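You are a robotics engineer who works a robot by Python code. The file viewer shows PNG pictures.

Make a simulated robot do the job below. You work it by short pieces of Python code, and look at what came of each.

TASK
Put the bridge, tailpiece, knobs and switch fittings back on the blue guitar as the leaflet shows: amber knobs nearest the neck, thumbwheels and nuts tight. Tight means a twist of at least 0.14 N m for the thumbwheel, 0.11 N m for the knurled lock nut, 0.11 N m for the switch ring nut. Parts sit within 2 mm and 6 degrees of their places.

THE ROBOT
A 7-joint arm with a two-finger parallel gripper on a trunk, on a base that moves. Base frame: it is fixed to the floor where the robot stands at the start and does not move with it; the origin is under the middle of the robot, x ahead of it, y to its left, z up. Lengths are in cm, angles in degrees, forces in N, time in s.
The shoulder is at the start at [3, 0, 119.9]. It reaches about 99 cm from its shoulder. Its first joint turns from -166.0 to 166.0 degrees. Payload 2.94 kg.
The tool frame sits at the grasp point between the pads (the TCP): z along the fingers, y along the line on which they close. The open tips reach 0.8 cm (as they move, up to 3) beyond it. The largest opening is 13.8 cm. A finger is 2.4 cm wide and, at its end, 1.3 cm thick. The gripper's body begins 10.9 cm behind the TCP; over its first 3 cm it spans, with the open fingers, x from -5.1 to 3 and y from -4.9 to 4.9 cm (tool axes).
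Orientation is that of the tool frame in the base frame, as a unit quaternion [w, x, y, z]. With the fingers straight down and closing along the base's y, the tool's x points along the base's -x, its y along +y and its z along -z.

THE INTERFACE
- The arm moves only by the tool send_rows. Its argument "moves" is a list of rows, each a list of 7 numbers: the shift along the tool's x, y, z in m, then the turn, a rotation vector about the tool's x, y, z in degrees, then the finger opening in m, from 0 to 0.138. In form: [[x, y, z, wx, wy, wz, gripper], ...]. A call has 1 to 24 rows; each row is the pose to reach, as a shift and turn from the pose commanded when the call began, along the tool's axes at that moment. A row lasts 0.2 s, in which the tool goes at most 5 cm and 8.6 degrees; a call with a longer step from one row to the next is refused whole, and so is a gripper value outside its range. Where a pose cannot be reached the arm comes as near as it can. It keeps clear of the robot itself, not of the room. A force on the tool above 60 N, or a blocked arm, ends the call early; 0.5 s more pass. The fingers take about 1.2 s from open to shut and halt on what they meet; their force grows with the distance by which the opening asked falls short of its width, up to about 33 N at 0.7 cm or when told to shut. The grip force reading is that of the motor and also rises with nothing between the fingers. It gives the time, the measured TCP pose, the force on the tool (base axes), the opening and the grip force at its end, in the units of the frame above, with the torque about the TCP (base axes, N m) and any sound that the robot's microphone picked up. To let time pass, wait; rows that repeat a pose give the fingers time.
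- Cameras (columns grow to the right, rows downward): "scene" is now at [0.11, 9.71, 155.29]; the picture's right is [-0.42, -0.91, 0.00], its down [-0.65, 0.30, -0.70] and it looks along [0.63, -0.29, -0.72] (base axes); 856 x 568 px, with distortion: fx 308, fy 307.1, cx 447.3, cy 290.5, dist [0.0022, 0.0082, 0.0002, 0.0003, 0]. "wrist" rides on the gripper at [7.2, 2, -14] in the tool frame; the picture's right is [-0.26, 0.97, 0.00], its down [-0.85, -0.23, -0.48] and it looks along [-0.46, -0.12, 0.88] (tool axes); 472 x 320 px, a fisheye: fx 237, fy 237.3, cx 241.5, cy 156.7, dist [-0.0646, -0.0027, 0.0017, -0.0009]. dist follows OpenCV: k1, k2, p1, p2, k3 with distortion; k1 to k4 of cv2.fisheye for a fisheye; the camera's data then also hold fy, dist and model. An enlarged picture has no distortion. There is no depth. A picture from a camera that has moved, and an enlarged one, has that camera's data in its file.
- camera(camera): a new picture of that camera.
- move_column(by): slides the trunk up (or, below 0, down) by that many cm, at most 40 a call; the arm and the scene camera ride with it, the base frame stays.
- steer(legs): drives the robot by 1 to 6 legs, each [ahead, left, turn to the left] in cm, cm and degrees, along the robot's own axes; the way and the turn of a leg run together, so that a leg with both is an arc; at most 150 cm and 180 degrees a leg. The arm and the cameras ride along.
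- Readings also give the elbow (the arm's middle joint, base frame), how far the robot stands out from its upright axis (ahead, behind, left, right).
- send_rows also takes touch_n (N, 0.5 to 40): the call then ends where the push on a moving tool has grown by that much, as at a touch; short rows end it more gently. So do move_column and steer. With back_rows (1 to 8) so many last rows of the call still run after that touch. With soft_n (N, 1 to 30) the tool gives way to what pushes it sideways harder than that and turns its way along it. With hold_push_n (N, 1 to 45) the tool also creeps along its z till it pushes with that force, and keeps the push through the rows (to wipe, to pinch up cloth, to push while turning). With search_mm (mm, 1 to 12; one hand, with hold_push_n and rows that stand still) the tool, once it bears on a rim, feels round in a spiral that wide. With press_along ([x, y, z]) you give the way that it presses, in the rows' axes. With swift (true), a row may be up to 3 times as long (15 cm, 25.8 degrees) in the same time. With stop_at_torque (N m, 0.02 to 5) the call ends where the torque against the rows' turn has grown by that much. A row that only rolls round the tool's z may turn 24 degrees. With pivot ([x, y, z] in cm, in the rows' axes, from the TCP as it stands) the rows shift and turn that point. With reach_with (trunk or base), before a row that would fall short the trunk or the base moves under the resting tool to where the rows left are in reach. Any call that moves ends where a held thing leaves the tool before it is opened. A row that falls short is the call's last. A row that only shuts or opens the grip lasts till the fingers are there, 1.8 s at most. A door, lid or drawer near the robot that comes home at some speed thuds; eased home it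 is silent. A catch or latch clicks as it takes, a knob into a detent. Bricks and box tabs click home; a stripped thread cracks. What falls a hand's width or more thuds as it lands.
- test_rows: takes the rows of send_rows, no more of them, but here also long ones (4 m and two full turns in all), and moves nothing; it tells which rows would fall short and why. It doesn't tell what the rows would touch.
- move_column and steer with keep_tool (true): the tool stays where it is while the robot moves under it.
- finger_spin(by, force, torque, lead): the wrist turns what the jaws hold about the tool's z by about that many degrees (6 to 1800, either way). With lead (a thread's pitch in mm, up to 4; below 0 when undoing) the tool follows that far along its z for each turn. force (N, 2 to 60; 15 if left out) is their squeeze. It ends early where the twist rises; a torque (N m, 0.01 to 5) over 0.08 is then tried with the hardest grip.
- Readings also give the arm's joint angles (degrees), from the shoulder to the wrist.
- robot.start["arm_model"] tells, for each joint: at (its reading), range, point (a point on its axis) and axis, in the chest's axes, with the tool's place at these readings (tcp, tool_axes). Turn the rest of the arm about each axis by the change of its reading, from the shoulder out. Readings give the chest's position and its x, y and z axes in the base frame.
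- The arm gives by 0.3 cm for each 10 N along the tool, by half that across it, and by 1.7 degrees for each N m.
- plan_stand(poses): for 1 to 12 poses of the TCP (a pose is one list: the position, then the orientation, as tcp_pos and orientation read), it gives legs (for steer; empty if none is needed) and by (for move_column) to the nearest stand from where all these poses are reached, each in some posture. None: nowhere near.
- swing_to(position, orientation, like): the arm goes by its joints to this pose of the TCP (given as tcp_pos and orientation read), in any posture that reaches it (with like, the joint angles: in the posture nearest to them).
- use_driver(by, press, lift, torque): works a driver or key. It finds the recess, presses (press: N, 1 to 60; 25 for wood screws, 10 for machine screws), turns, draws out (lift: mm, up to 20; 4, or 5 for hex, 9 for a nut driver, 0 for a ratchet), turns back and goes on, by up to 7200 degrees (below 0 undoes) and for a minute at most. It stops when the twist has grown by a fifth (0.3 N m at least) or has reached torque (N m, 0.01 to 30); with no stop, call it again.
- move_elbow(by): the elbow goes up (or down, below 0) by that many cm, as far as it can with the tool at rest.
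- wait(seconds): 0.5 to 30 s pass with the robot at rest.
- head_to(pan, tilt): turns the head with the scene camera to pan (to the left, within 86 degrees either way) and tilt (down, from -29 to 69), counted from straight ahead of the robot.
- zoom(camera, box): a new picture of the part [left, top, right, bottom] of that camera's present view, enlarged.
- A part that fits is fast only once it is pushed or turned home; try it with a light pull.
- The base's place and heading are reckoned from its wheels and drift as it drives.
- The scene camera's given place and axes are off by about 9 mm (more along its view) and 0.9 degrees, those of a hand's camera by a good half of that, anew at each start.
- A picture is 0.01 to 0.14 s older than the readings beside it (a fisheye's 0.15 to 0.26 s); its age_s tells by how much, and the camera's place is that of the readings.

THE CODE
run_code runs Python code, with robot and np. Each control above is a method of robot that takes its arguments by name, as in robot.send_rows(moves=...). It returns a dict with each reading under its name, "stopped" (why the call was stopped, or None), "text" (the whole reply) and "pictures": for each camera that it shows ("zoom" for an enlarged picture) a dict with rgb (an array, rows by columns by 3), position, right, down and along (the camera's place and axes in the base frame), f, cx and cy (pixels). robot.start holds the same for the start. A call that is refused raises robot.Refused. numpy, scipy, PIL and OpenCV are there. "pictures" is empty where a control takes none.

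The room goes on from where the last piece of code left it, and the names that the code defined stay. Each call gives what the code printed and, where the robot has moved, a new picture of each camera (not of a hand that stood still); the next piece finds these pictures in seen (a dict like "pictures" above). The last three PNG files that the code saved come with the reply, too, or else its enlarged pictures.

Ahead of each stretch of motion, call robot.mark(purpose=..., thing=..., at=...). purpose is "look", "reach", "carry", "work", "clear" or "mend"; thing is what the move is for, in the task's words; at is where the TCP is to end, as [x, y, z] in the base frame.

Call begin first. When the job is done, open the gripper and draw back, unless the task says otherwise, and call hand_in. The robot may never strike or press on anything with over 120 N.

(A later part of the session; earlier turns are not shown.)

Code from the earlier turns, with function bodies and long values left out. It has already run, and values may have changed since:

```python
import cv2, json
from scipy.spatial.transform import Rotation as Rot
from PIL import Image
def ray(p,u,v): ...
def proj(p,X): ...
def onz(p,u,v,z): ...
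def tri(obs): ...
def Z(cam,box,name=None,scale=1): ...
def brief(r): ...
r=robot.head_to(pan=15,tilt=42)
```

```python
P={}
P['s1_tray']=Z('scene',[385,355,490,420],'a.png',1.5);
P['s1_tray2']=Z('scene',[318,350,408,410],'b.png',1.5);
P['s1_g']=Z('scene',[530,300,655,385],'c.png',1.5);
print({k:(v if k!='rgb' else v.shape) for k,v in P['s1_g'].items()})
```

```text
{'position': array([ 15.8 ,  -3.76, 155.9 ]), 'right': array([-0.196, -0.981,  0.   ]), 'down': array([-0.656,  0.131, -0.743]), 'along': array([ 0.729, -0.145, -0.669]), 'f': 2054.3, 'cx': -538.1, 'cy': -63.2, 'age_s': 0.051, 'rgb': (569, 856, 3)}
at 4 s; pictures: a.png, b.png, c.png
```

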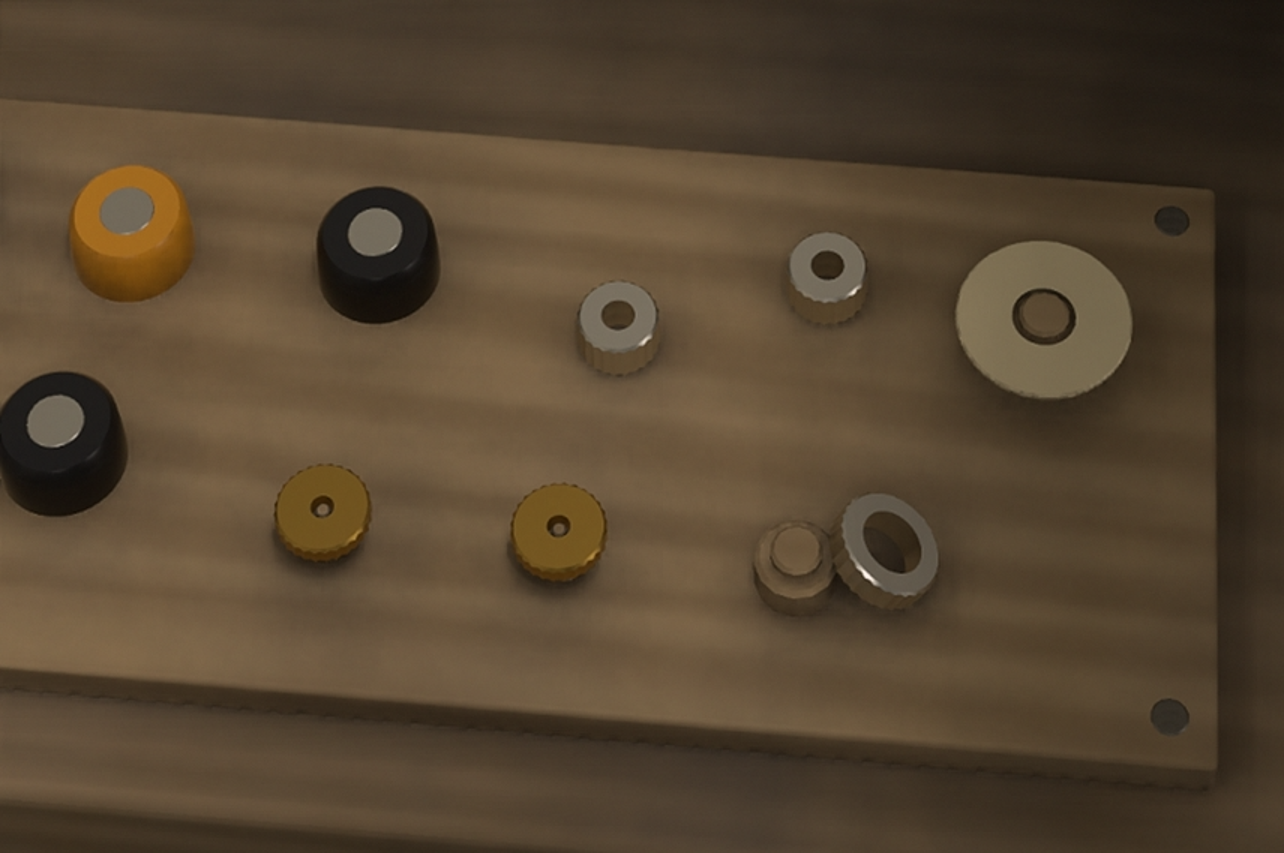

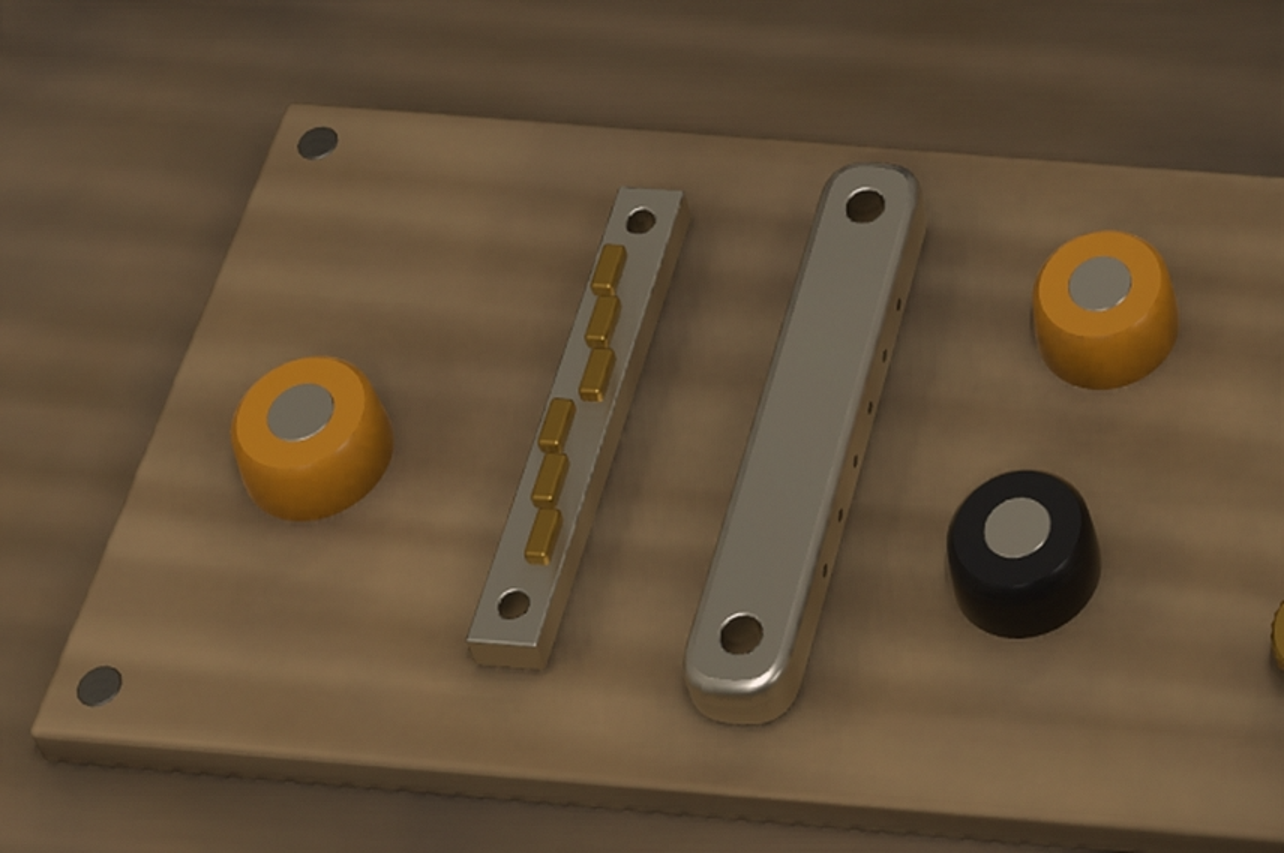

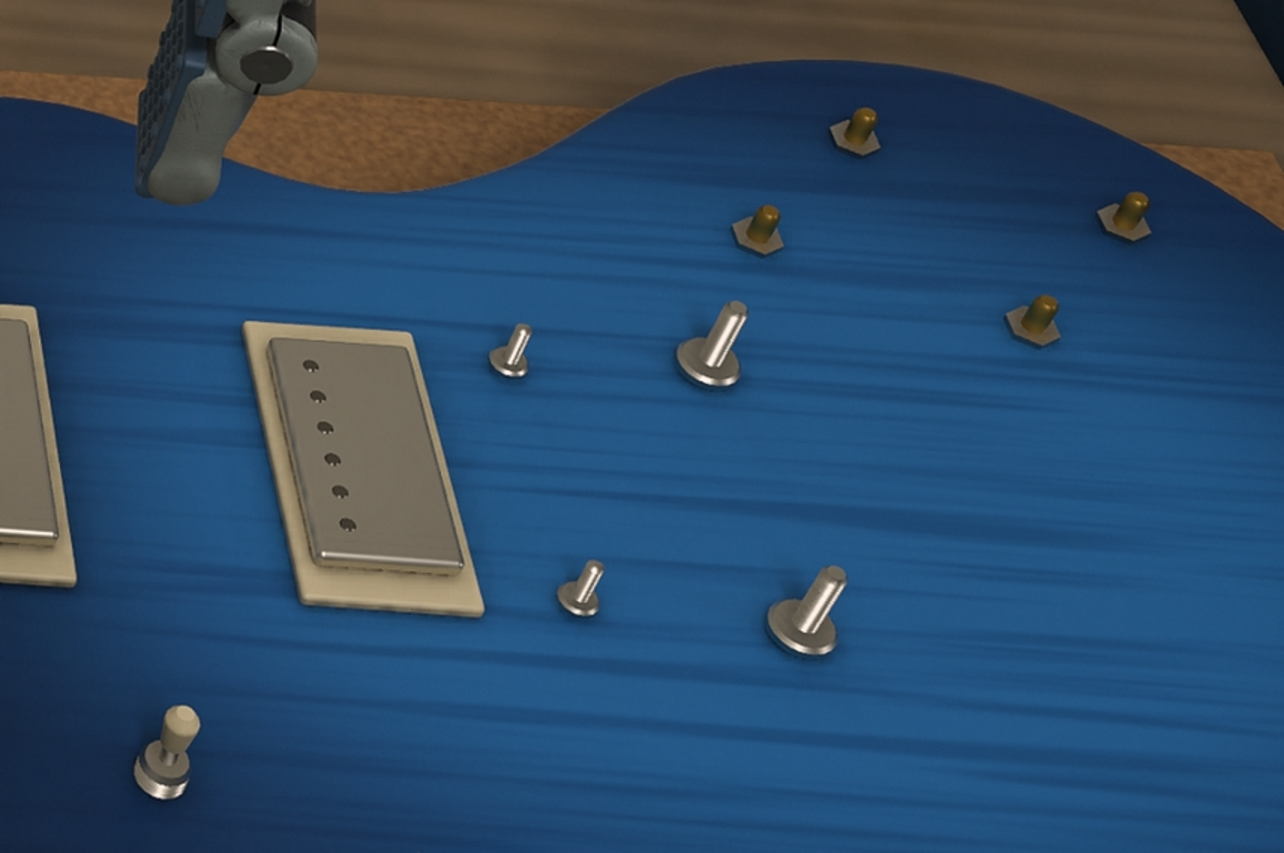

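```python
P['w1_tray']=Z('wrist',[228,5,338,115],'a.png',2);
P['w1_tray2']=Z('wrist',[315,0,415,100],'b.png',2);
P['w1_g']=Z('wrist',[120,110,245,235],'c.png',2);
print({k:(v if k!='rgb' else v.shape) for k,v in P['w1_g'].items()})
print(robot.camera(camera='wrist').keys())
```

```text
{'position': array([ 46.79, -16.24, 131.04]), 'right': array([ 0.662,  0.749, -0.001]), 'down': array([ 0.659, -0.582,  0.477]), 'along': array([ 0.357, -0.317, -0.879]), 'f': 757.5, 'cx': 460.1, 'cy': 172.9, 'age_s': 0.186, 'rgb': (472, 472, 3)}
dict_keys(['stopped', 'text', 'taken', 'pictures'])
at 4 s; pictures: a.png, b.png, c.png
```

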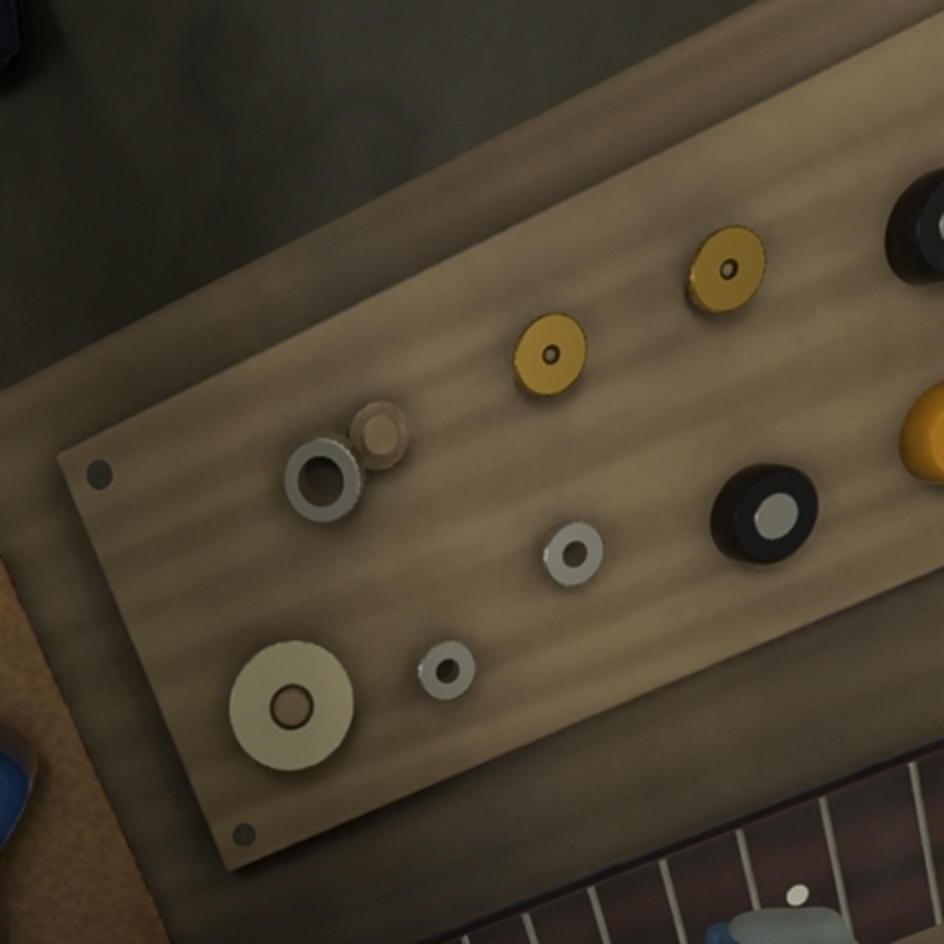

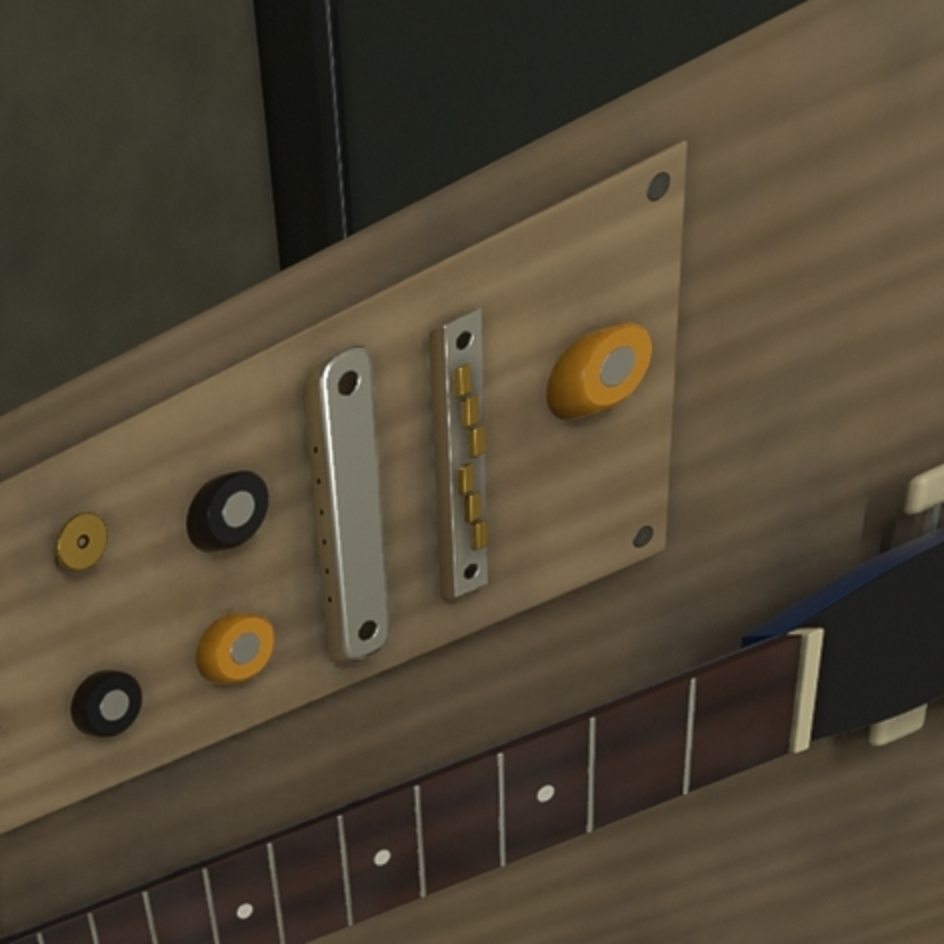

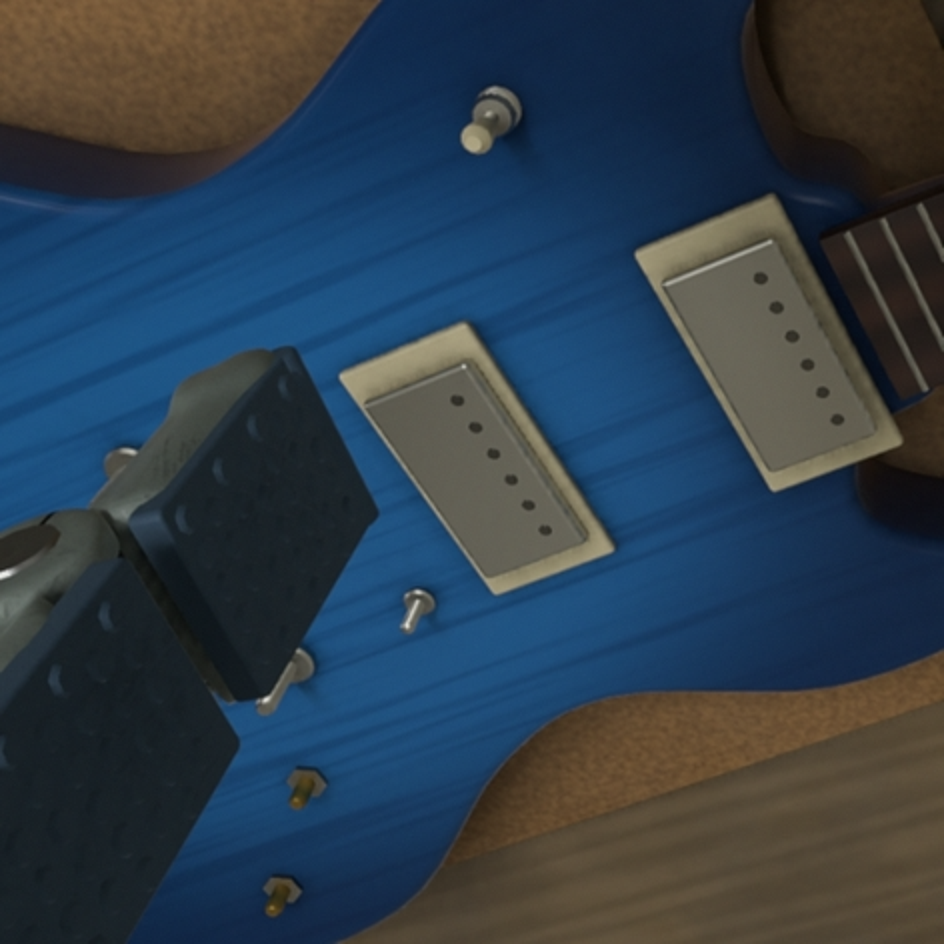

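```python
clicks={
's1_tray':(1.5,dict(amberB=(127,210),blackB=(375,232),blackA=(55,421),nutA=(618,315),nutB=(827,264),plate=(1044,316),whA=(322,507),whB=(559,526),scrNR=(1169,717),scrFR=(1172,220),peg=(796,545))),
's1_tray2':(1.5,dict(amberA=(300,411),amberB=(1100,283),blackA=(1017,527),scrNL=(99,686),scrFL=(317,143),brN=(513,603),brF=(640,220),tpN=(741,633),tpF=(865,205))),
's1_g':(1.5,dict(pb1=(347,525),pb2=(340,492),pb3=(332,460),pb4=(325,428),pb5=(317,397),pb6=(310,366),postF=(523,328),postN=(595,566),studF=(736,308),studN=(833,573),sw=(182,712),k3=(768,211),k4=(866,113),k1=(1046,301),k2=(1138,198))),
'w1_tray':(2,dict(blackB=(776,516),nutA=(574,554),nutB=(447,670),plate=(291,707),whA=(729,269),whB=(551,354),scrNR=(99,474),scrFR=(244,834),peg=(379,436))),
'w1_tray2':(2,dict(amberA=(617,366),amberB=(244,649),blackA=(237,509),blackB=(114,705),whA=(83,541),scrNL=(658,186),scrFL=(643,536),brN=(464,339),brF=(471,571),tpN=(348,382),tpF=(368,629))),
'w1_g':(2,dict(pb1=(457,400),pb2=(475,427),pb3=(493,454),pb4=(511,480),pb5=(528,505),pb6=(545,530),pn1=(760,278),pn6=(837,419),postF=(406,628),studF=(263,708),sw=(474,142),k3=(296,803),k4=(272,909)))}
obs={}
for k,(sc,dd) in clicks.items():
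    for n,uv in dd.items(): obs.setdefault(n,[]).append((P[k],(uv[0]+.5)/sc-.5,(uv[1]+.5)/sc-.5))
LM={}
for n,o in obs.items():
    if len({tuple(x[0]['position']) for x in o})>1:
        X,e=tri(o); LM[n]=X; print(n,X,e)
R1=r
P['f_open_L']=Z('wrist',[90,150,170,250],'a.png',2);
P['f_open_R']=Z('wrist',[320,105,410,200],'b.png',2);
P['s1_f']=Z('scene',[445,245,575,325],'c.png',1.5);
```

```text
amberB [61.35   0.286 89.43 ] [0.17, 0.171, 0.34]
blackB [59.496 -4.763 89.768] [0.337, 0.156, 0.181]
blackA [56.803  2.028 89.535] [0.122, 0.124, 0.246]
nutA [56.748 -9.221 89.794] [0.238, 0.238]
nutB [ 56.775 -13.502  90.29 ] [0.262, 0.262]
plate [ 54.559 -17.341  90.764] [0.22, 0.22]
whA [53.761 -2.946 89.808] [0.197, 0.09, 0.108]
whB [52.351 -7.267 90.153] [0.144, 0.144]
scrNR [ 46.775 -17.617  89.644] [0.089, 0.089]
scrFR [ 56.522 -20.567  90.22 ] [0.242, 0.242]
peg [ 50.92  -11.584  90.475] [0.182, 0.182]
amberA [61.896 14.185 88.851] [0.123, 0.123]
scrNL [58.154 17.592 87.512] [0.048, 0.048]
scrFL [68.841 14.655 87.103] [0.189, 0.189]
brN [57.595 10.515 88.645] [0.105, 0.105]
brF [65.017  8.453 88.321] [0.21, 0.21]
tpN [55.92   6.658 89.243] [0.118, 0.118]
tpF [64.011  4.323 89.03 ] [0.236, 0.236]
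pb1 [ 53.987 -39.212  96.15 ] [0.034, 0.034]
pb2 [ 54.835 -39.427  96.265] [0.037, 0.037]
pb3 [ 55.696 -39.639  96.362] [0.024, 0.024]
pb4 [ 56.551 -39.852  96.465] [0.031, 0.031]
pb5 [ 57.353 -39.999  96.641] [0.027, 0.027]
pb6 [ 58.173 -40.177  96.793] [0.033, 0.033]
postF [ 57.671 -45.294  97.479] [0.156, 0.156]
studF [ 56.664 -50.137  98.155] [0.242, 0.242]
sw [ 49.408 -32.727  97.151] [0.003, 0.003]
k3 [ 59.9   -53.293  97.409] [0.292, 0.292]
k4 [ 62.24  -57.477  97.618] [0.401, 0.401]
at 4 s; pictures: a.png, b.png, c.png
```

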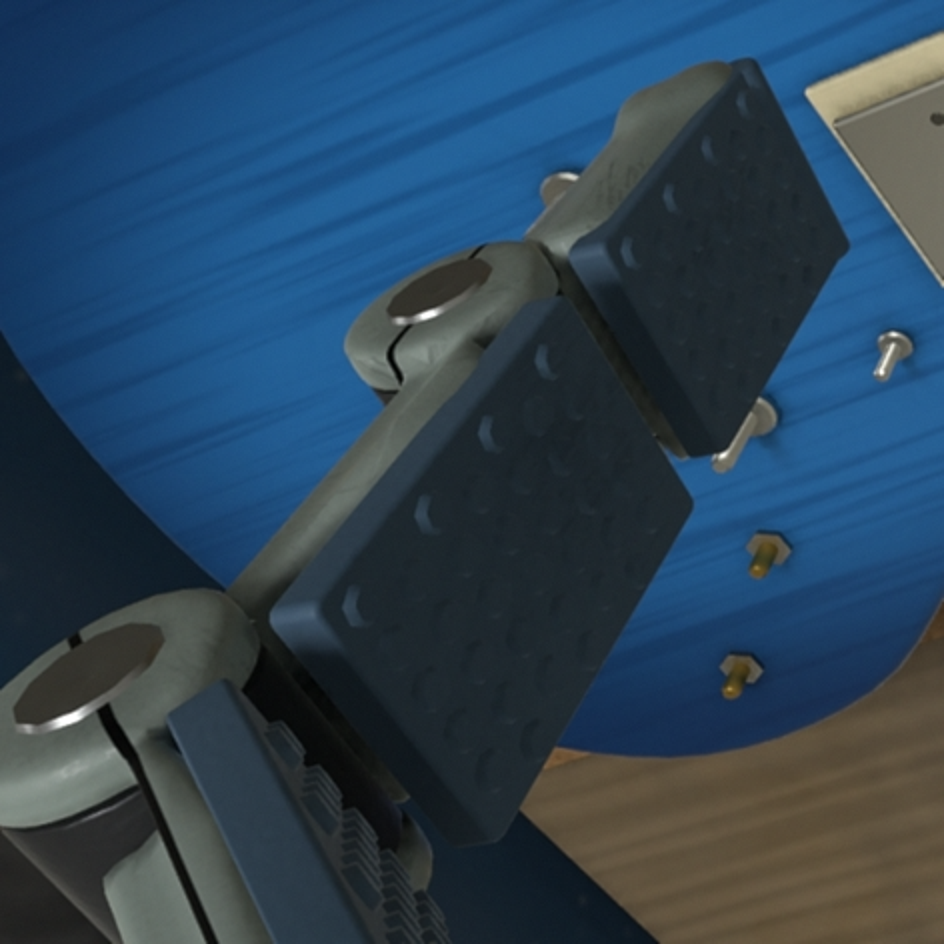

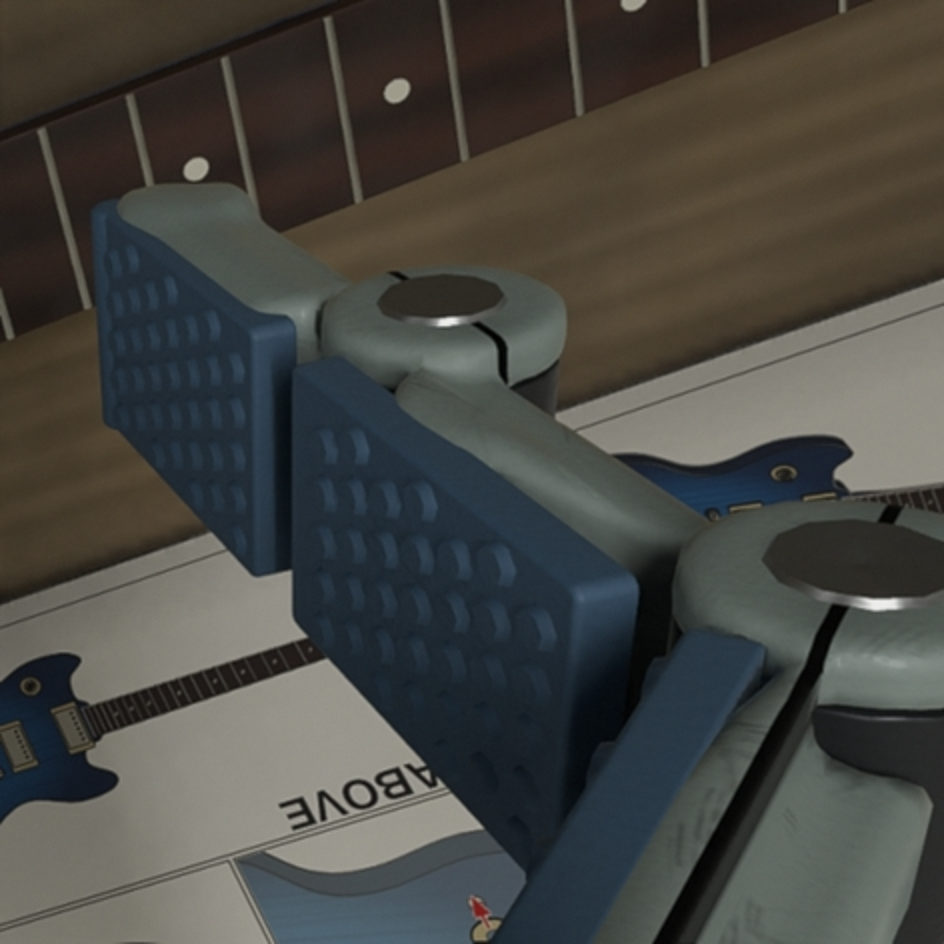

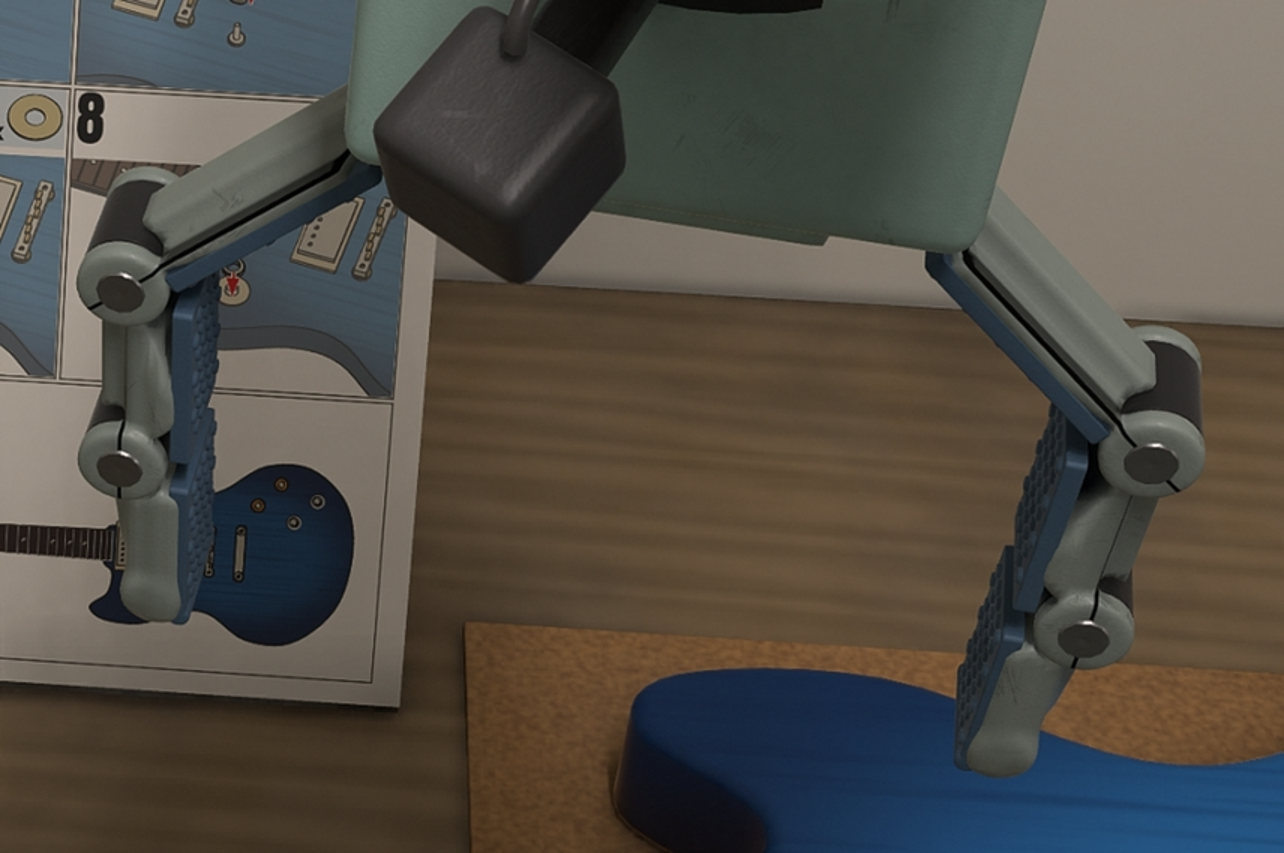

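```python
import time
lib=r'''
from scipy.optimize import least_squares
from scipy import ndimage as ndi
def q2R(q): return Rot.from_quat([q[1],q[2],q[3],q[0]]).as_matrix()
def rv(v): return Rot.from_rotvec(np.radians(v)).as_matrix()
def Rdown(yaw): return rv([0,0,yaw])@np.diag([-1.,1,-1])
def yawof(R): return np.degrees(np.arctan2(-R[0,1],R[1,1]))
def orth(M):
    U,_,Vt=np.linalg.svd(M); return U@Vt
def camR(p): return orth(np.stack([p['right'],p['down'],p['along']],1))
def withpose(p,pose):
    q=dict(p); q['position']=pose[0]; q['right'],q['down'],q['along']=pose[1].T; return q
def nrm(p,u,v):
    d=np.array([(u-p['cx'])/p['f'],(v-p['cy'])/p['f'],1.]); return d/np.linalg.norm(d)
BASE={c:{k:v for k,v in robot.start['pictures'][c].items() if k!='rgb'} for c in('scene','wrist')}
SZ={'scene':(856,568),'wrist':(472,320)}
def zoomat(cam,pose,X,half=None,name=None,scale=1):
    u,v=proj(withpose(BASE[cam],pose),X)[0]; W,H=SZ[cam]
    if (np.array(X)-pose[0])@pose[1][:,2]<=0 or not(4<u<W-4 and 4<v<H-4): return None
    if half is None: half=30 if cam=='wrist' else 36
    hv=half if cam=='wrist' else half*2/3
    box=[max(0,round(u-half)),max(0,round(v-hv)),min(W,round(u+half)),min(H,round(v+hv))]
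    return withpose(Z(cam,box,name,scale),pose)
def rect(p,C,half,n=300,ex=(1,0,0),ey=(0,1,0)):
    g=np.linspace(-half,half,n); A,B=np.meshgrid(g,g)
    X=np.array(C)+A[...,None]*np.array(ex)+B[...,None]*np.array(ey)-p['position']
    zc=X@p['along']; u=p['f']*(X@p['right'])/zc+p['cx']; v=p['f']*(X@p['down'])/zc+p['cy']
    return cv2.remap(p['rgb'],u.astype('f4'),v.astype('f4'),cv2.INTER_CUBIC,borderMode=cv2.BORDER_REPLICATE)
def fitcirc(p,C,r,search=0.3,band=0.06,arc=None,ex=(1,0,0),ey=(0,1,0),fixr=False):
    half=r+search+0.15; res=max(0.006,half/160); n=int(2*half/res)|1; res=2*half/(n-1)
    im=rect(p,C,half,n,ex,ey); f=ndi.gaussian_filter(np.sqrt(im.astype('f4')+4)*16,(1.2,1.2,0))
    gx=np.gradient(f,axis=1); gy=np.gradient(f,axis=0); c0=(n-1)/2
    an=np.linspace(0,2*np.pi,72,endpoint=False) if arc is None else np.radians(np.concatenate([np.arange(a,b,4.) for a,b in arc]))
    ca,sa=np.cos(an),np.sin(an); s=int(search/res); sc=np.zeros((2*s+1,2*s+1,3))
    for c_,s_ in zip(ca,sa):
        x=int(round(c0+r/res*c_)); y=int(round(c0+r/res*s_))
        sc+=np.clip(gx[y-s:y+s+1,x-s:x+s+1]*c_+gy[y-s:y+s+1,x-s:x+s+1]*s_,-4,4)
    sc=ndi.gaussian_filter(np.linalg.norm(sc,axis=2),1); j,i=np.unravel_index(sc.argmax(),sc.shape)
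    c=np.array([c0+i-s,c0+j-s,r/res],float)
    for it in range(3):
        t=np.arange(-band/res,band/res+.01,.25)*(1 if it==0 else .6)
        xs=c[0]+(c[2]+t[None])*ca[:,None]; ys=c[1]+(c[2]+t[None])*sa[:,None]
        G=np.stack([ndi.map_coordinates(gx[...,k],[ys,xs],order=3)*ca[:,None]+ndi.map_coordinates(gy[...,k],[ys,xs],order=3)*sa[:,None] for k in range(3)],2)
        M=np.linalg.norm(G,axis=2); k=M.argmax(1); ii=np.arange(len(an)); px,py=xs[ii,k],ys[ii,k]; w=M[ii,k]
        w=np.minimum(w/np.median(w),1)*((k>0)&(k<len(t)-1))
        fn=lambda c:np.r_[w*(np.hypot(px-c[0],py-c[1])-(r/res if fixr else c[2])),1e-3*(c[2]-r/res)]
        c=least_squares(fn,c,loss='cauchy',f_scale=0.006/res).x
    e=np.abs(np.hypot(px-c[0],py-c[1])-c[2])*res
    X=np.array(C)+(c[0]-c0)*res*np.array(ex)+(c[1]-c0)*res*np.array(ey)
    k=200/n; vis=cv2.resize(im,(200,200),interpolation=cv2.INTER_AREA if k<1 else cv2.INTER_CUBIC); vis=(255*(vis/255.)**.7).astype('u1')
    for a in an[::2]: cv2.circle(vis,(int(((c[0]+c[2]*np.cos(a)+.5)*k)),int(((c[1]+c[2]*np.sin(a)+.5)*k))),0,(255,0,0),-1)
    return X,c[2]*res,float(np.mean(e<0.015)),vis
def sheet(ims,name,cols=6):
    if not ims: return
    h,w=ims[0][1].shape[:2]; rows=-(-len(ims)//cols); S=np.zeros((rows*h,min(cols,len(ims))*w,3),'u1')
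    for i,(n,im) in enumerate(ims):
        im=im.copy(); cv2.putText(im,n,(3,14),0,.45,(255,255,255),1); S[i//cols*h:i//cols*h+h,i%cols*w:i%cols*w+w]=im
    Image.fromarray(S).save(name)
def dircam(pose,X):
    d=pose[1].T@(np.array(X)-pose[0]); return d/np.linalg.norm(d)
'''
open('lib1.py','w').write(lib); exec(lib)
# nominal wrist mount from the two readings
for rr,p in ((robot.start,robot.start['pictures']['wrist']),(R1,P['w1_g'])):
    R=q2R(rr['orientation']); print(R.T@(p['position']-rr['tcp_pos']),'\n',(R.T@camR(p)).T)
RAD=dict(scrNR=.3,scrFR=.3,scrNL=.3,scrFL=.3,amberA=.5,amberB=.5,blackA=.5,blackB=.5,nutA=.3,nutB=.3,plate=1.6,whA=.2,whB=.2,brN=.25,brF=.25,tpN=.33,tpF=.33)
for i in range(1,7): RAD['pb%d'%i]=.18; RAD['pn%d'%i]=.18
LM['pn1']=onz(P['w1_g'],380,139,96.2); LM['pn6']=onz(P['w1_g'],418.2,209.3,96.2)
ims=[]; OBS=[]
t0=time.time()
for k,(sc,dd) in clicks.items():
    p=P[k]; pose=(p['position'],camR(p))
    for n,uv in dd.items():
        if n in RAD:
            C=onz(p,(uv[0]+.5)/sc-.5,(uv[1]+.5)/sc-.5,LM[n][2])
            X,rad,q,vis=fitcirc(p,C,RAD[n],search=.08,band=.09)
            ims.append((k[:2]+n+' %.3f %.2f'%(rad,q),vis)); OBS.append((k[:2],n,dircam(pose,X),1.))
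sheet(ims,'a.png',8); print(time.time()-t0)
```

```text
[  7.032   2.02  -14.004] 
 [[-0.262  0.965 -0.001]
 [-0.85  -0.231 -0.474]
 [-0.458 -0.123  0.881]]
[  7.093   1.735 -14.047] 
 [[-0.261  0.965 -0.001]
 [-0.849 -0.23  -0.476]
 [-0.46  -0.123  0.879]]
2.4447693824768066
at 4 s; pictures: a.png
```

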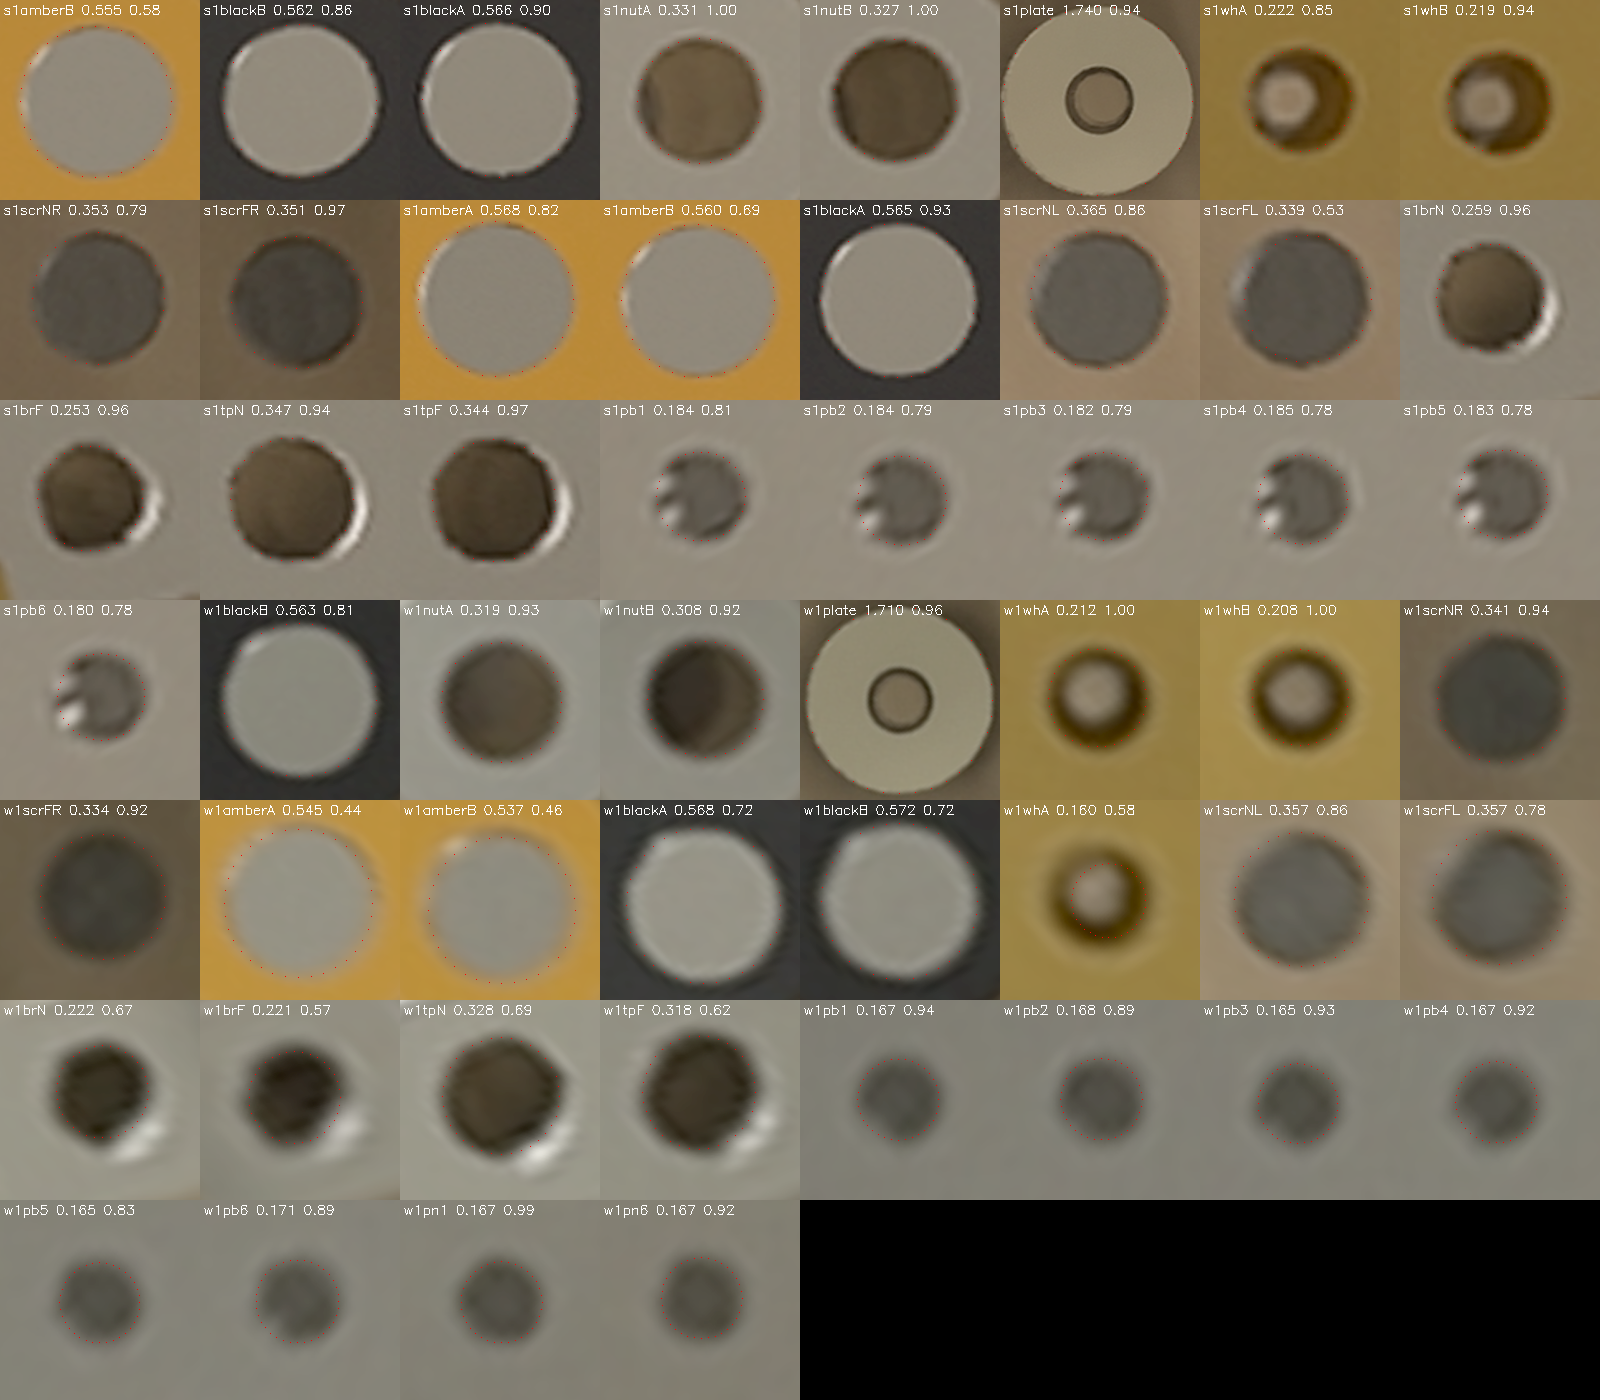

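```python
OBS=[o for i,o in enumerate(OBS) if i!=37]
for k,(sc,dd) in clicks.items():
    for n,uv in dd.items():
        if n not in RAD:
            OBS.append((k[:2],n,nrm(P[k],(uv[0]+.5)/sc-.5,(uv[1]+.5)/sc-.5),0.25))
            if n not in LM: LM[n]=onz(P[k],(uv[0]+.5)/sc-.5,(uv[1]+.5)/sc-.5,97.5)
FOBS=[]  # view, feature, sx, sy, dir, w
def addf(view,p,sc,sy,dd):
    for (n,sx),uv in dd.items(): FOBS.append((view,n,sx,sy,nrm(p,(uv[0]+.5)/sc-.5,(uv[1]+.5)/sc-.5),.4 if n.startswith('cap') else .15))
addf('w1',P['f_open_L'],2,-1,{('capD',1):(439,287),('capM',1):(88,673),('tip',1):(754,62),('tip',-1):(849,246),('db',1):(604,250),('db',-1):(727,450),('mb',1):(320,612),('mb',-1):(498,840),('mt',-1):(693,505),('mt',1):(568,298)})
addf('w1',P['f_open_R'],2,1,{('capD',1):(441,297),('capM',1):(872,558),('tip',1):(93,211),('tip',-1):(104,424),('db',1):(251,333),('db',-1):(254,574),('mb',1):(574,592),('mt',-1):(294,622),('mt',1):(295,372)})
addf('s1',P['s1_f'],1.5,1,{('capD',1):(119,467),('capM',1):(121,291),('tip',1):(190,622)})
addf('s1',P['s1_f'],1.5,-1,{('capD',1):(1084,637),('capM',1):(1151,462),('tip',1):(955,768)})
FP=dict(capD=np.array([1.2,7.9,-2.5]),capM=np.array([1.2,7.9,-6]),tip=np.array([1.2,6.9,.8]),db=np.array([1.2,6.9,-2.4]),mt=np.array([1.2,6.9,-2.6]),mb=np.array([1.2,6.9,-5.8]))
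FPRI=[('tip',1,6.95,.1),('tip',2,.8,.08)]
M0=(np.array([7.2,2,-14.]),orth(np.array([[-0.2615,0.965,-0.001],[-0.8495,-0.2305,-0.475],[-0.459,-0.123,0.88]]).T))
S0=(P['s1_g']['position'].copy(),camR(P['s1_g']))
VIEWS={'1':dict(t=np.array(R1['tcp_pos']),R=q2R(R1['orientation']),dz=0.,d=np.zeros(6),ds=np.zeros(6))}
CAL=dict(m=np.zeros(6),s=np.zeros(6))
EQZ=[(['scrNR','scrFR','scrNL','scrFL'],.005),(['amberA','amberB','blackA','blackB'],.01),(['nutA','nutB'],.01),(['whA','whB'],.01),(['brN','brF'],.01),(['tpN','tpF'],.01),(['pb%d'%i for i in range(1,7)]+['pn%d'%i for i in range(1,7)],.02),(['postN','postF'],.02),(['studN','studF'],.02),(['k1','k2','k3','k4'],.02)]
lib=r'''
def comp(pose,d): return (pose[0]+d[:3],rv(d[3:])@pose[1])
def mul(a,b): return (a[0]+a[1]@b[0],a[1]@b[1])
def inv(a): return (-a[1].T@a[0],a[1].T)
def mount(): return comp(M0,CAL['m'])
def toolpose(v): V=VIEWS[v]; return comp((V['t'],V['R']),V['d'])
def campose(k):
    V=VIEWS[k[1:]]
    if k[0]=='w': return mul(toolpose(k[1:]),mount())
    return comp(comp((S0[0]+[0,0,V['dz']],S0[1]),CAL['s']),V['ds'])
SIG={'w':5e-4,'s':2e-4}
def BA(only=None,verbose=True):
    used={o[1] for o in OBS}; uv={o[0] for o in OBS}|{o[0] for o in FOBS}
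    if only is None:
        blocks=[CAL['m'],CAL['s']]+[LM[n] for n in LM if n in used]+list(FP.values()); vs=list(VIEWS)
    else: blocks=[]; vs=[only]
    for v in vs:
        blocks.append(VIEWS[v]['d'])
        if 's'+v in uv: blocks.append(VIEWS[v]['ds'])
    O=[o for o in OBS if o[0][1:] in vs]; FO=[o for o in FOBS if o[0][1:] in vs]
    keys=sorted({o[0] for o in O+FO}); ki=np.array([keys.index(o[0]) for o in O+FO])
    D=np.array([o[2] for o in O]+[o[4] for o in FO]); W=np.array([o[-1]/SIG[o[0][0]] for o in O+FO])
    E1=np.cross(D,[0,1,0]); E1/=np.linalg.norm(E1,axis=1)[:,None]; E2=np.cross(D,E1)
    x0=np.concatenate(blocks); 
    def put(x):
        i=0
        for b in blocks: b[:]=x[i:i+len(b)]; i+=len(b)
    def res(x,raw=False):
        put(x); cp=[campose(k) for k in keys]; tp={v:toolpose(v) for v in {o[0][1:] for o in FO}}
        X=np.array([LM[o[1]] for o in O]+[tp[o[0][1:]][0]+tp[o[0][1:]][1]@(FP[o[1]]*[o[2],o[3],1]) for o in FO])
        d=np.einsum('nij,ni->nj',np.array([c[1] for c in cp])[ki],X-np.array([c[0] for c in cp])[ki]); dist=np.linalg.norm(d,axis=1); d/=dist[:,None]
        e=np.stack([(d*E1).sum(1),(d*E2).sum(1)],1)
        if raw: return np.linalg.norm(e,axis=1)*dist,np.linalg.norm(e,axis=1)*W
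        e=e*W[:,None]; e=e/(1+(e**2).sum(1,keepdims=True)/6)**.25
        out=[e.ravel()]
        for v in vs:
            V=VIEWS[v]; out+=[V['d']/(V.get('sg',1)*np.array([.04]*3+[.08]*3)),V['ds']/np.array([.03,.03,.06]+[.03]*3)]
        if only is None:
            out+=[CAL['m']/np.array([.4]*3+[.5]*3),CAL['s']/np.array([.9]*3+[.9]*3),(x-x0)/30]
            for g,s in EQZ:
                z=np.array([LM[n][2] for n in g if n in used])
                if len(z)>1: out.append((z-z.mean())/s)
            out.append(np.array([(FP[n][i]-m)/s for n,i,m,s in FPRI]))
            for fn in EXTRA: out.append(fn())
        return np.concatenate(out)
    s=least_squares(res,x0,method='lm' if len(x0)<400 else 'trf'); put(s.x)
    cov=np.linalg.pinv(s.jac.T@s.jac); sd=np.sqrt(np.diag(cov)); e,ew=res(s.x,True)
    if verbose:
        print('chi2 %.1f dof %d  med err %.4f cm'%(2*s.cost,len(s.fun)-len(x0)*(2 if only is None else 1),np.median(e)))
        print('worst',[((O+FO)[i][0],(O+FO)[i][1],round(e[i],3),round(ew[i],1)) for i in np.argsort(-ew)[:6]])
        if only is None: print('mount',CAL['m'],sd[:6]); print('scene',CAL['s'],sd[6:12])
        for v in vs[-6:]: print(v,VIEWS[v]['d'],VIEWS[v]['ds'])
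'''
EXTRA=[]
open('lib2.py','w').write(lib); exec(lib)
BA()
for n in LM: print(n,LM[n])
print(FP)
```

```text
chi2 22.5 dof 95  med err 0.0068 cm
worst [('s1', 'tip', np.float64(0.102), np.float64(1.4)), ('w1', 'capM', np.float64(0.014), np.float64(1.0)), ('w1', 'amberB', np.float64(0.021), np.float64(0.9)), ('s1', 'tip', np.float64(0.063), np.float64(0.8)), ('w1', 'scrFL', np.float64(0.022), np.float64(0.8)), ('w1', 'capM', np.float64(0.013), np.float64(0.8))]
mount [ 0.195 -0.045 -0.273  0.055 -0.082 -1.082] [0.094 0.046 0.168 0.112 0.207 0.096]
scene [ 0.738  0.972  0.172 -0.321  0.835 -0.722] [0.403 0.243 0.427 0.121 0.195 0.145]
1 [-0.001 -0.002 -0.    -0.    -0.007  0.012] [ 0.001  0.001  0.001 -0.     0.001 -0.001]
amberB [60.373  0.374 90.311]
blackB [58.884 -4.442 90.311]
blackA [56.    2.11 90.31]
nutA [56.348 -8.896 89.839]
nutB [ 56.604 -13.2    89.839]
plate [ 54.505 -17.105  89.96 ]
whA [53.234 -2.671 90.244]
whB [51.942 -6.964 90.244]
scrNR [ 46.603 -17.431  88.961]
scrFR [ 56.712 -20.479  88.961]
peg [ 50.637 -11.271  90.267]
amberA [60.595 13.761 90.312]
scrNL [56.99  17.087 88.961]
scrFL [67.116 14.035 88.961]
brN [56.628 10.336 89.712]
brF [63.673  8.218 89.712]
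tpN [55.09   6.642 90.119]
tpF [62.901  4.286 90.119]
pb1 [ 54.81  -40.473  93.709]
pb2 [ 55.766 -40.763  93.708]
pb3 [ 56.716 -41.047  93.708]
pb4 [ 57.67  -41.333  93.708]
pb5 [ 58.621 -41.618  93.707]
pb6 [ 59.572 -41.903  93.709]
postF [ 59.069 -47.376  94.475]
studF [ 57.968 -52.45   95.341]
sw [ 49.696 -33.223  95.584]
k3 [ 61.696 -56.249  94.079]
k4 [ 64.396 -61.002  94.079]
pn1 [ 57.631 -31.142  93.708]
pn6 [ 62.383 -32.576  93.708]
postN [ 52.028 -45.28   94.475]
studN [ 50.206 -50.114  95.341]
k1 [ 57.41  -61.629  94.079]
k2 [ 60.111 -66.404  94.079]
{'capD': array([ 1.319,  8.246, -2.81 ]), 'capM': array([ 1.325,  8.345, -6.806]), 'tip': array([1.181, 6.901, 0.812]), 'db': array([ 1.144,  7.014, -2.409]), 'mt': array([ 1.142,  7.011, -3.137]), 'mb': array([ 1.143,  7.1  , -6.399])}
at 4 s; pictures: none, as the robot has not moved
```

```python
def pp(k): return withpose(P[k],campose(k[:2]))
def px(uv,sc): return ((uv[0]+.5)/sc-.5,(uv[1]+.5)/sc-.5)
F=LM['pb6']-LM['pb1'];F[2]=0;F/=np.linalg.norm(F);L=np.array([-F[1],F[0],0]); print(np.degrees(np.arctan2(F[1],F[0])))
for n,(s_,w_) in dict(ringFL=((245,322),(613,550)),ringFR=((411,332),(495,594)),ringNR=((484,608),(339,374)),ringNL=((302,598),(465,323)),covFL=((271,338),(583,541)),covFR=((408,346),(490,578)),covNR=((463,562),(366,405)),covNL=((320,555),(465,365)),flF=((509,359),(419,603))).items():
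    X,e=tri([(pp('s1_g'),*px(s_,1.5)),(pp('w1_g'),*px(w_,2))]); print(n,X,e,(X-LM['postN'])@F,(X-LM['postN'])@L)
p=zoomat('scene',campose('s1'),LM['postN']+[1,-1.5,0],24,'a.png',1.5); P['s1_post']=p
p=zoomat('scene',campose('s1'),LM['whB']+[1,-2,0],24,'b.png',1.5); P['s1_wh']=p
print(p['f'])
for n,r_ in (('whB',.9),('whA',.9),('nutA',.75),('nutB',.75),('plate',1.7),('plate',.6)):
    print(n,fitcirc(pp('w1_tray'),LM[n],r_,.05,.1)[:3])
```

```text
-16.710698155202763
ringFL [ 61.636 -41.229  93.181] [0.0, 0.0] 8.037457332625449 6.642665913675414
ringFR [ 60.449 -45.351  93.14 ] [0.033, 0.033] 8.086633938362825 2.3537172723245927
ringNR [ 52.139 -42.758  93.268] [0.053, 0.053] -0.6182903712151586 2.4470470903039945
ringNL [ 53.389 -38.708  93.165] [0.018, 0.018] -0.5860748702731788 6.686031783655586
covFL [ 60.58  -41.288  93.772] [0.001, 0.001] 7.043869631266141 6.282712647775344
covFR [ 59.855 -44.853  93.376] [0.059, 0.059] 7.3737013819730635 2.659651578787243
covNR [ 53.253 -42.711  93.628] [0.044, 0.044] 0.4353764076266553 2.812913583162652
covNL [ 54.223 -39.5    93.553] [0.018, 0.018] 0.4405603291480277 6.167357684698379
flF [ 59.146 -47.47   93.091] [0.019, 0.019] 7.447176768326422 -0.05073777457256603
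4824.1
whB (array([51.943, -6.969, 90.244]), np.float64(0.8530047319961224), 0.8888888888888888)
whA (array([53.237, -2.676, 90.244]), np.float64(0.8503323557311593), 0.7638888888888888)
nutA (array([56.343, -8.901, 89.839]), np.float64(0.7591346412909544), 0.8333333333333334)
nutB (array([ 56.591, -13.201,  89.839]), np.float64(0.7629400489099785), 0.6805555555555556)
plate (array([ 54.503, -17.11 ,  89.96 ]), np.float64(1.7536123165410704), 0.8888888888888888)
plate (array([ 54.512, -17.108,  89.96 ]), np.float64(0.6061188602124612), 0.9305555555555556)
at 4 s; pictures: a.png, b.png
```

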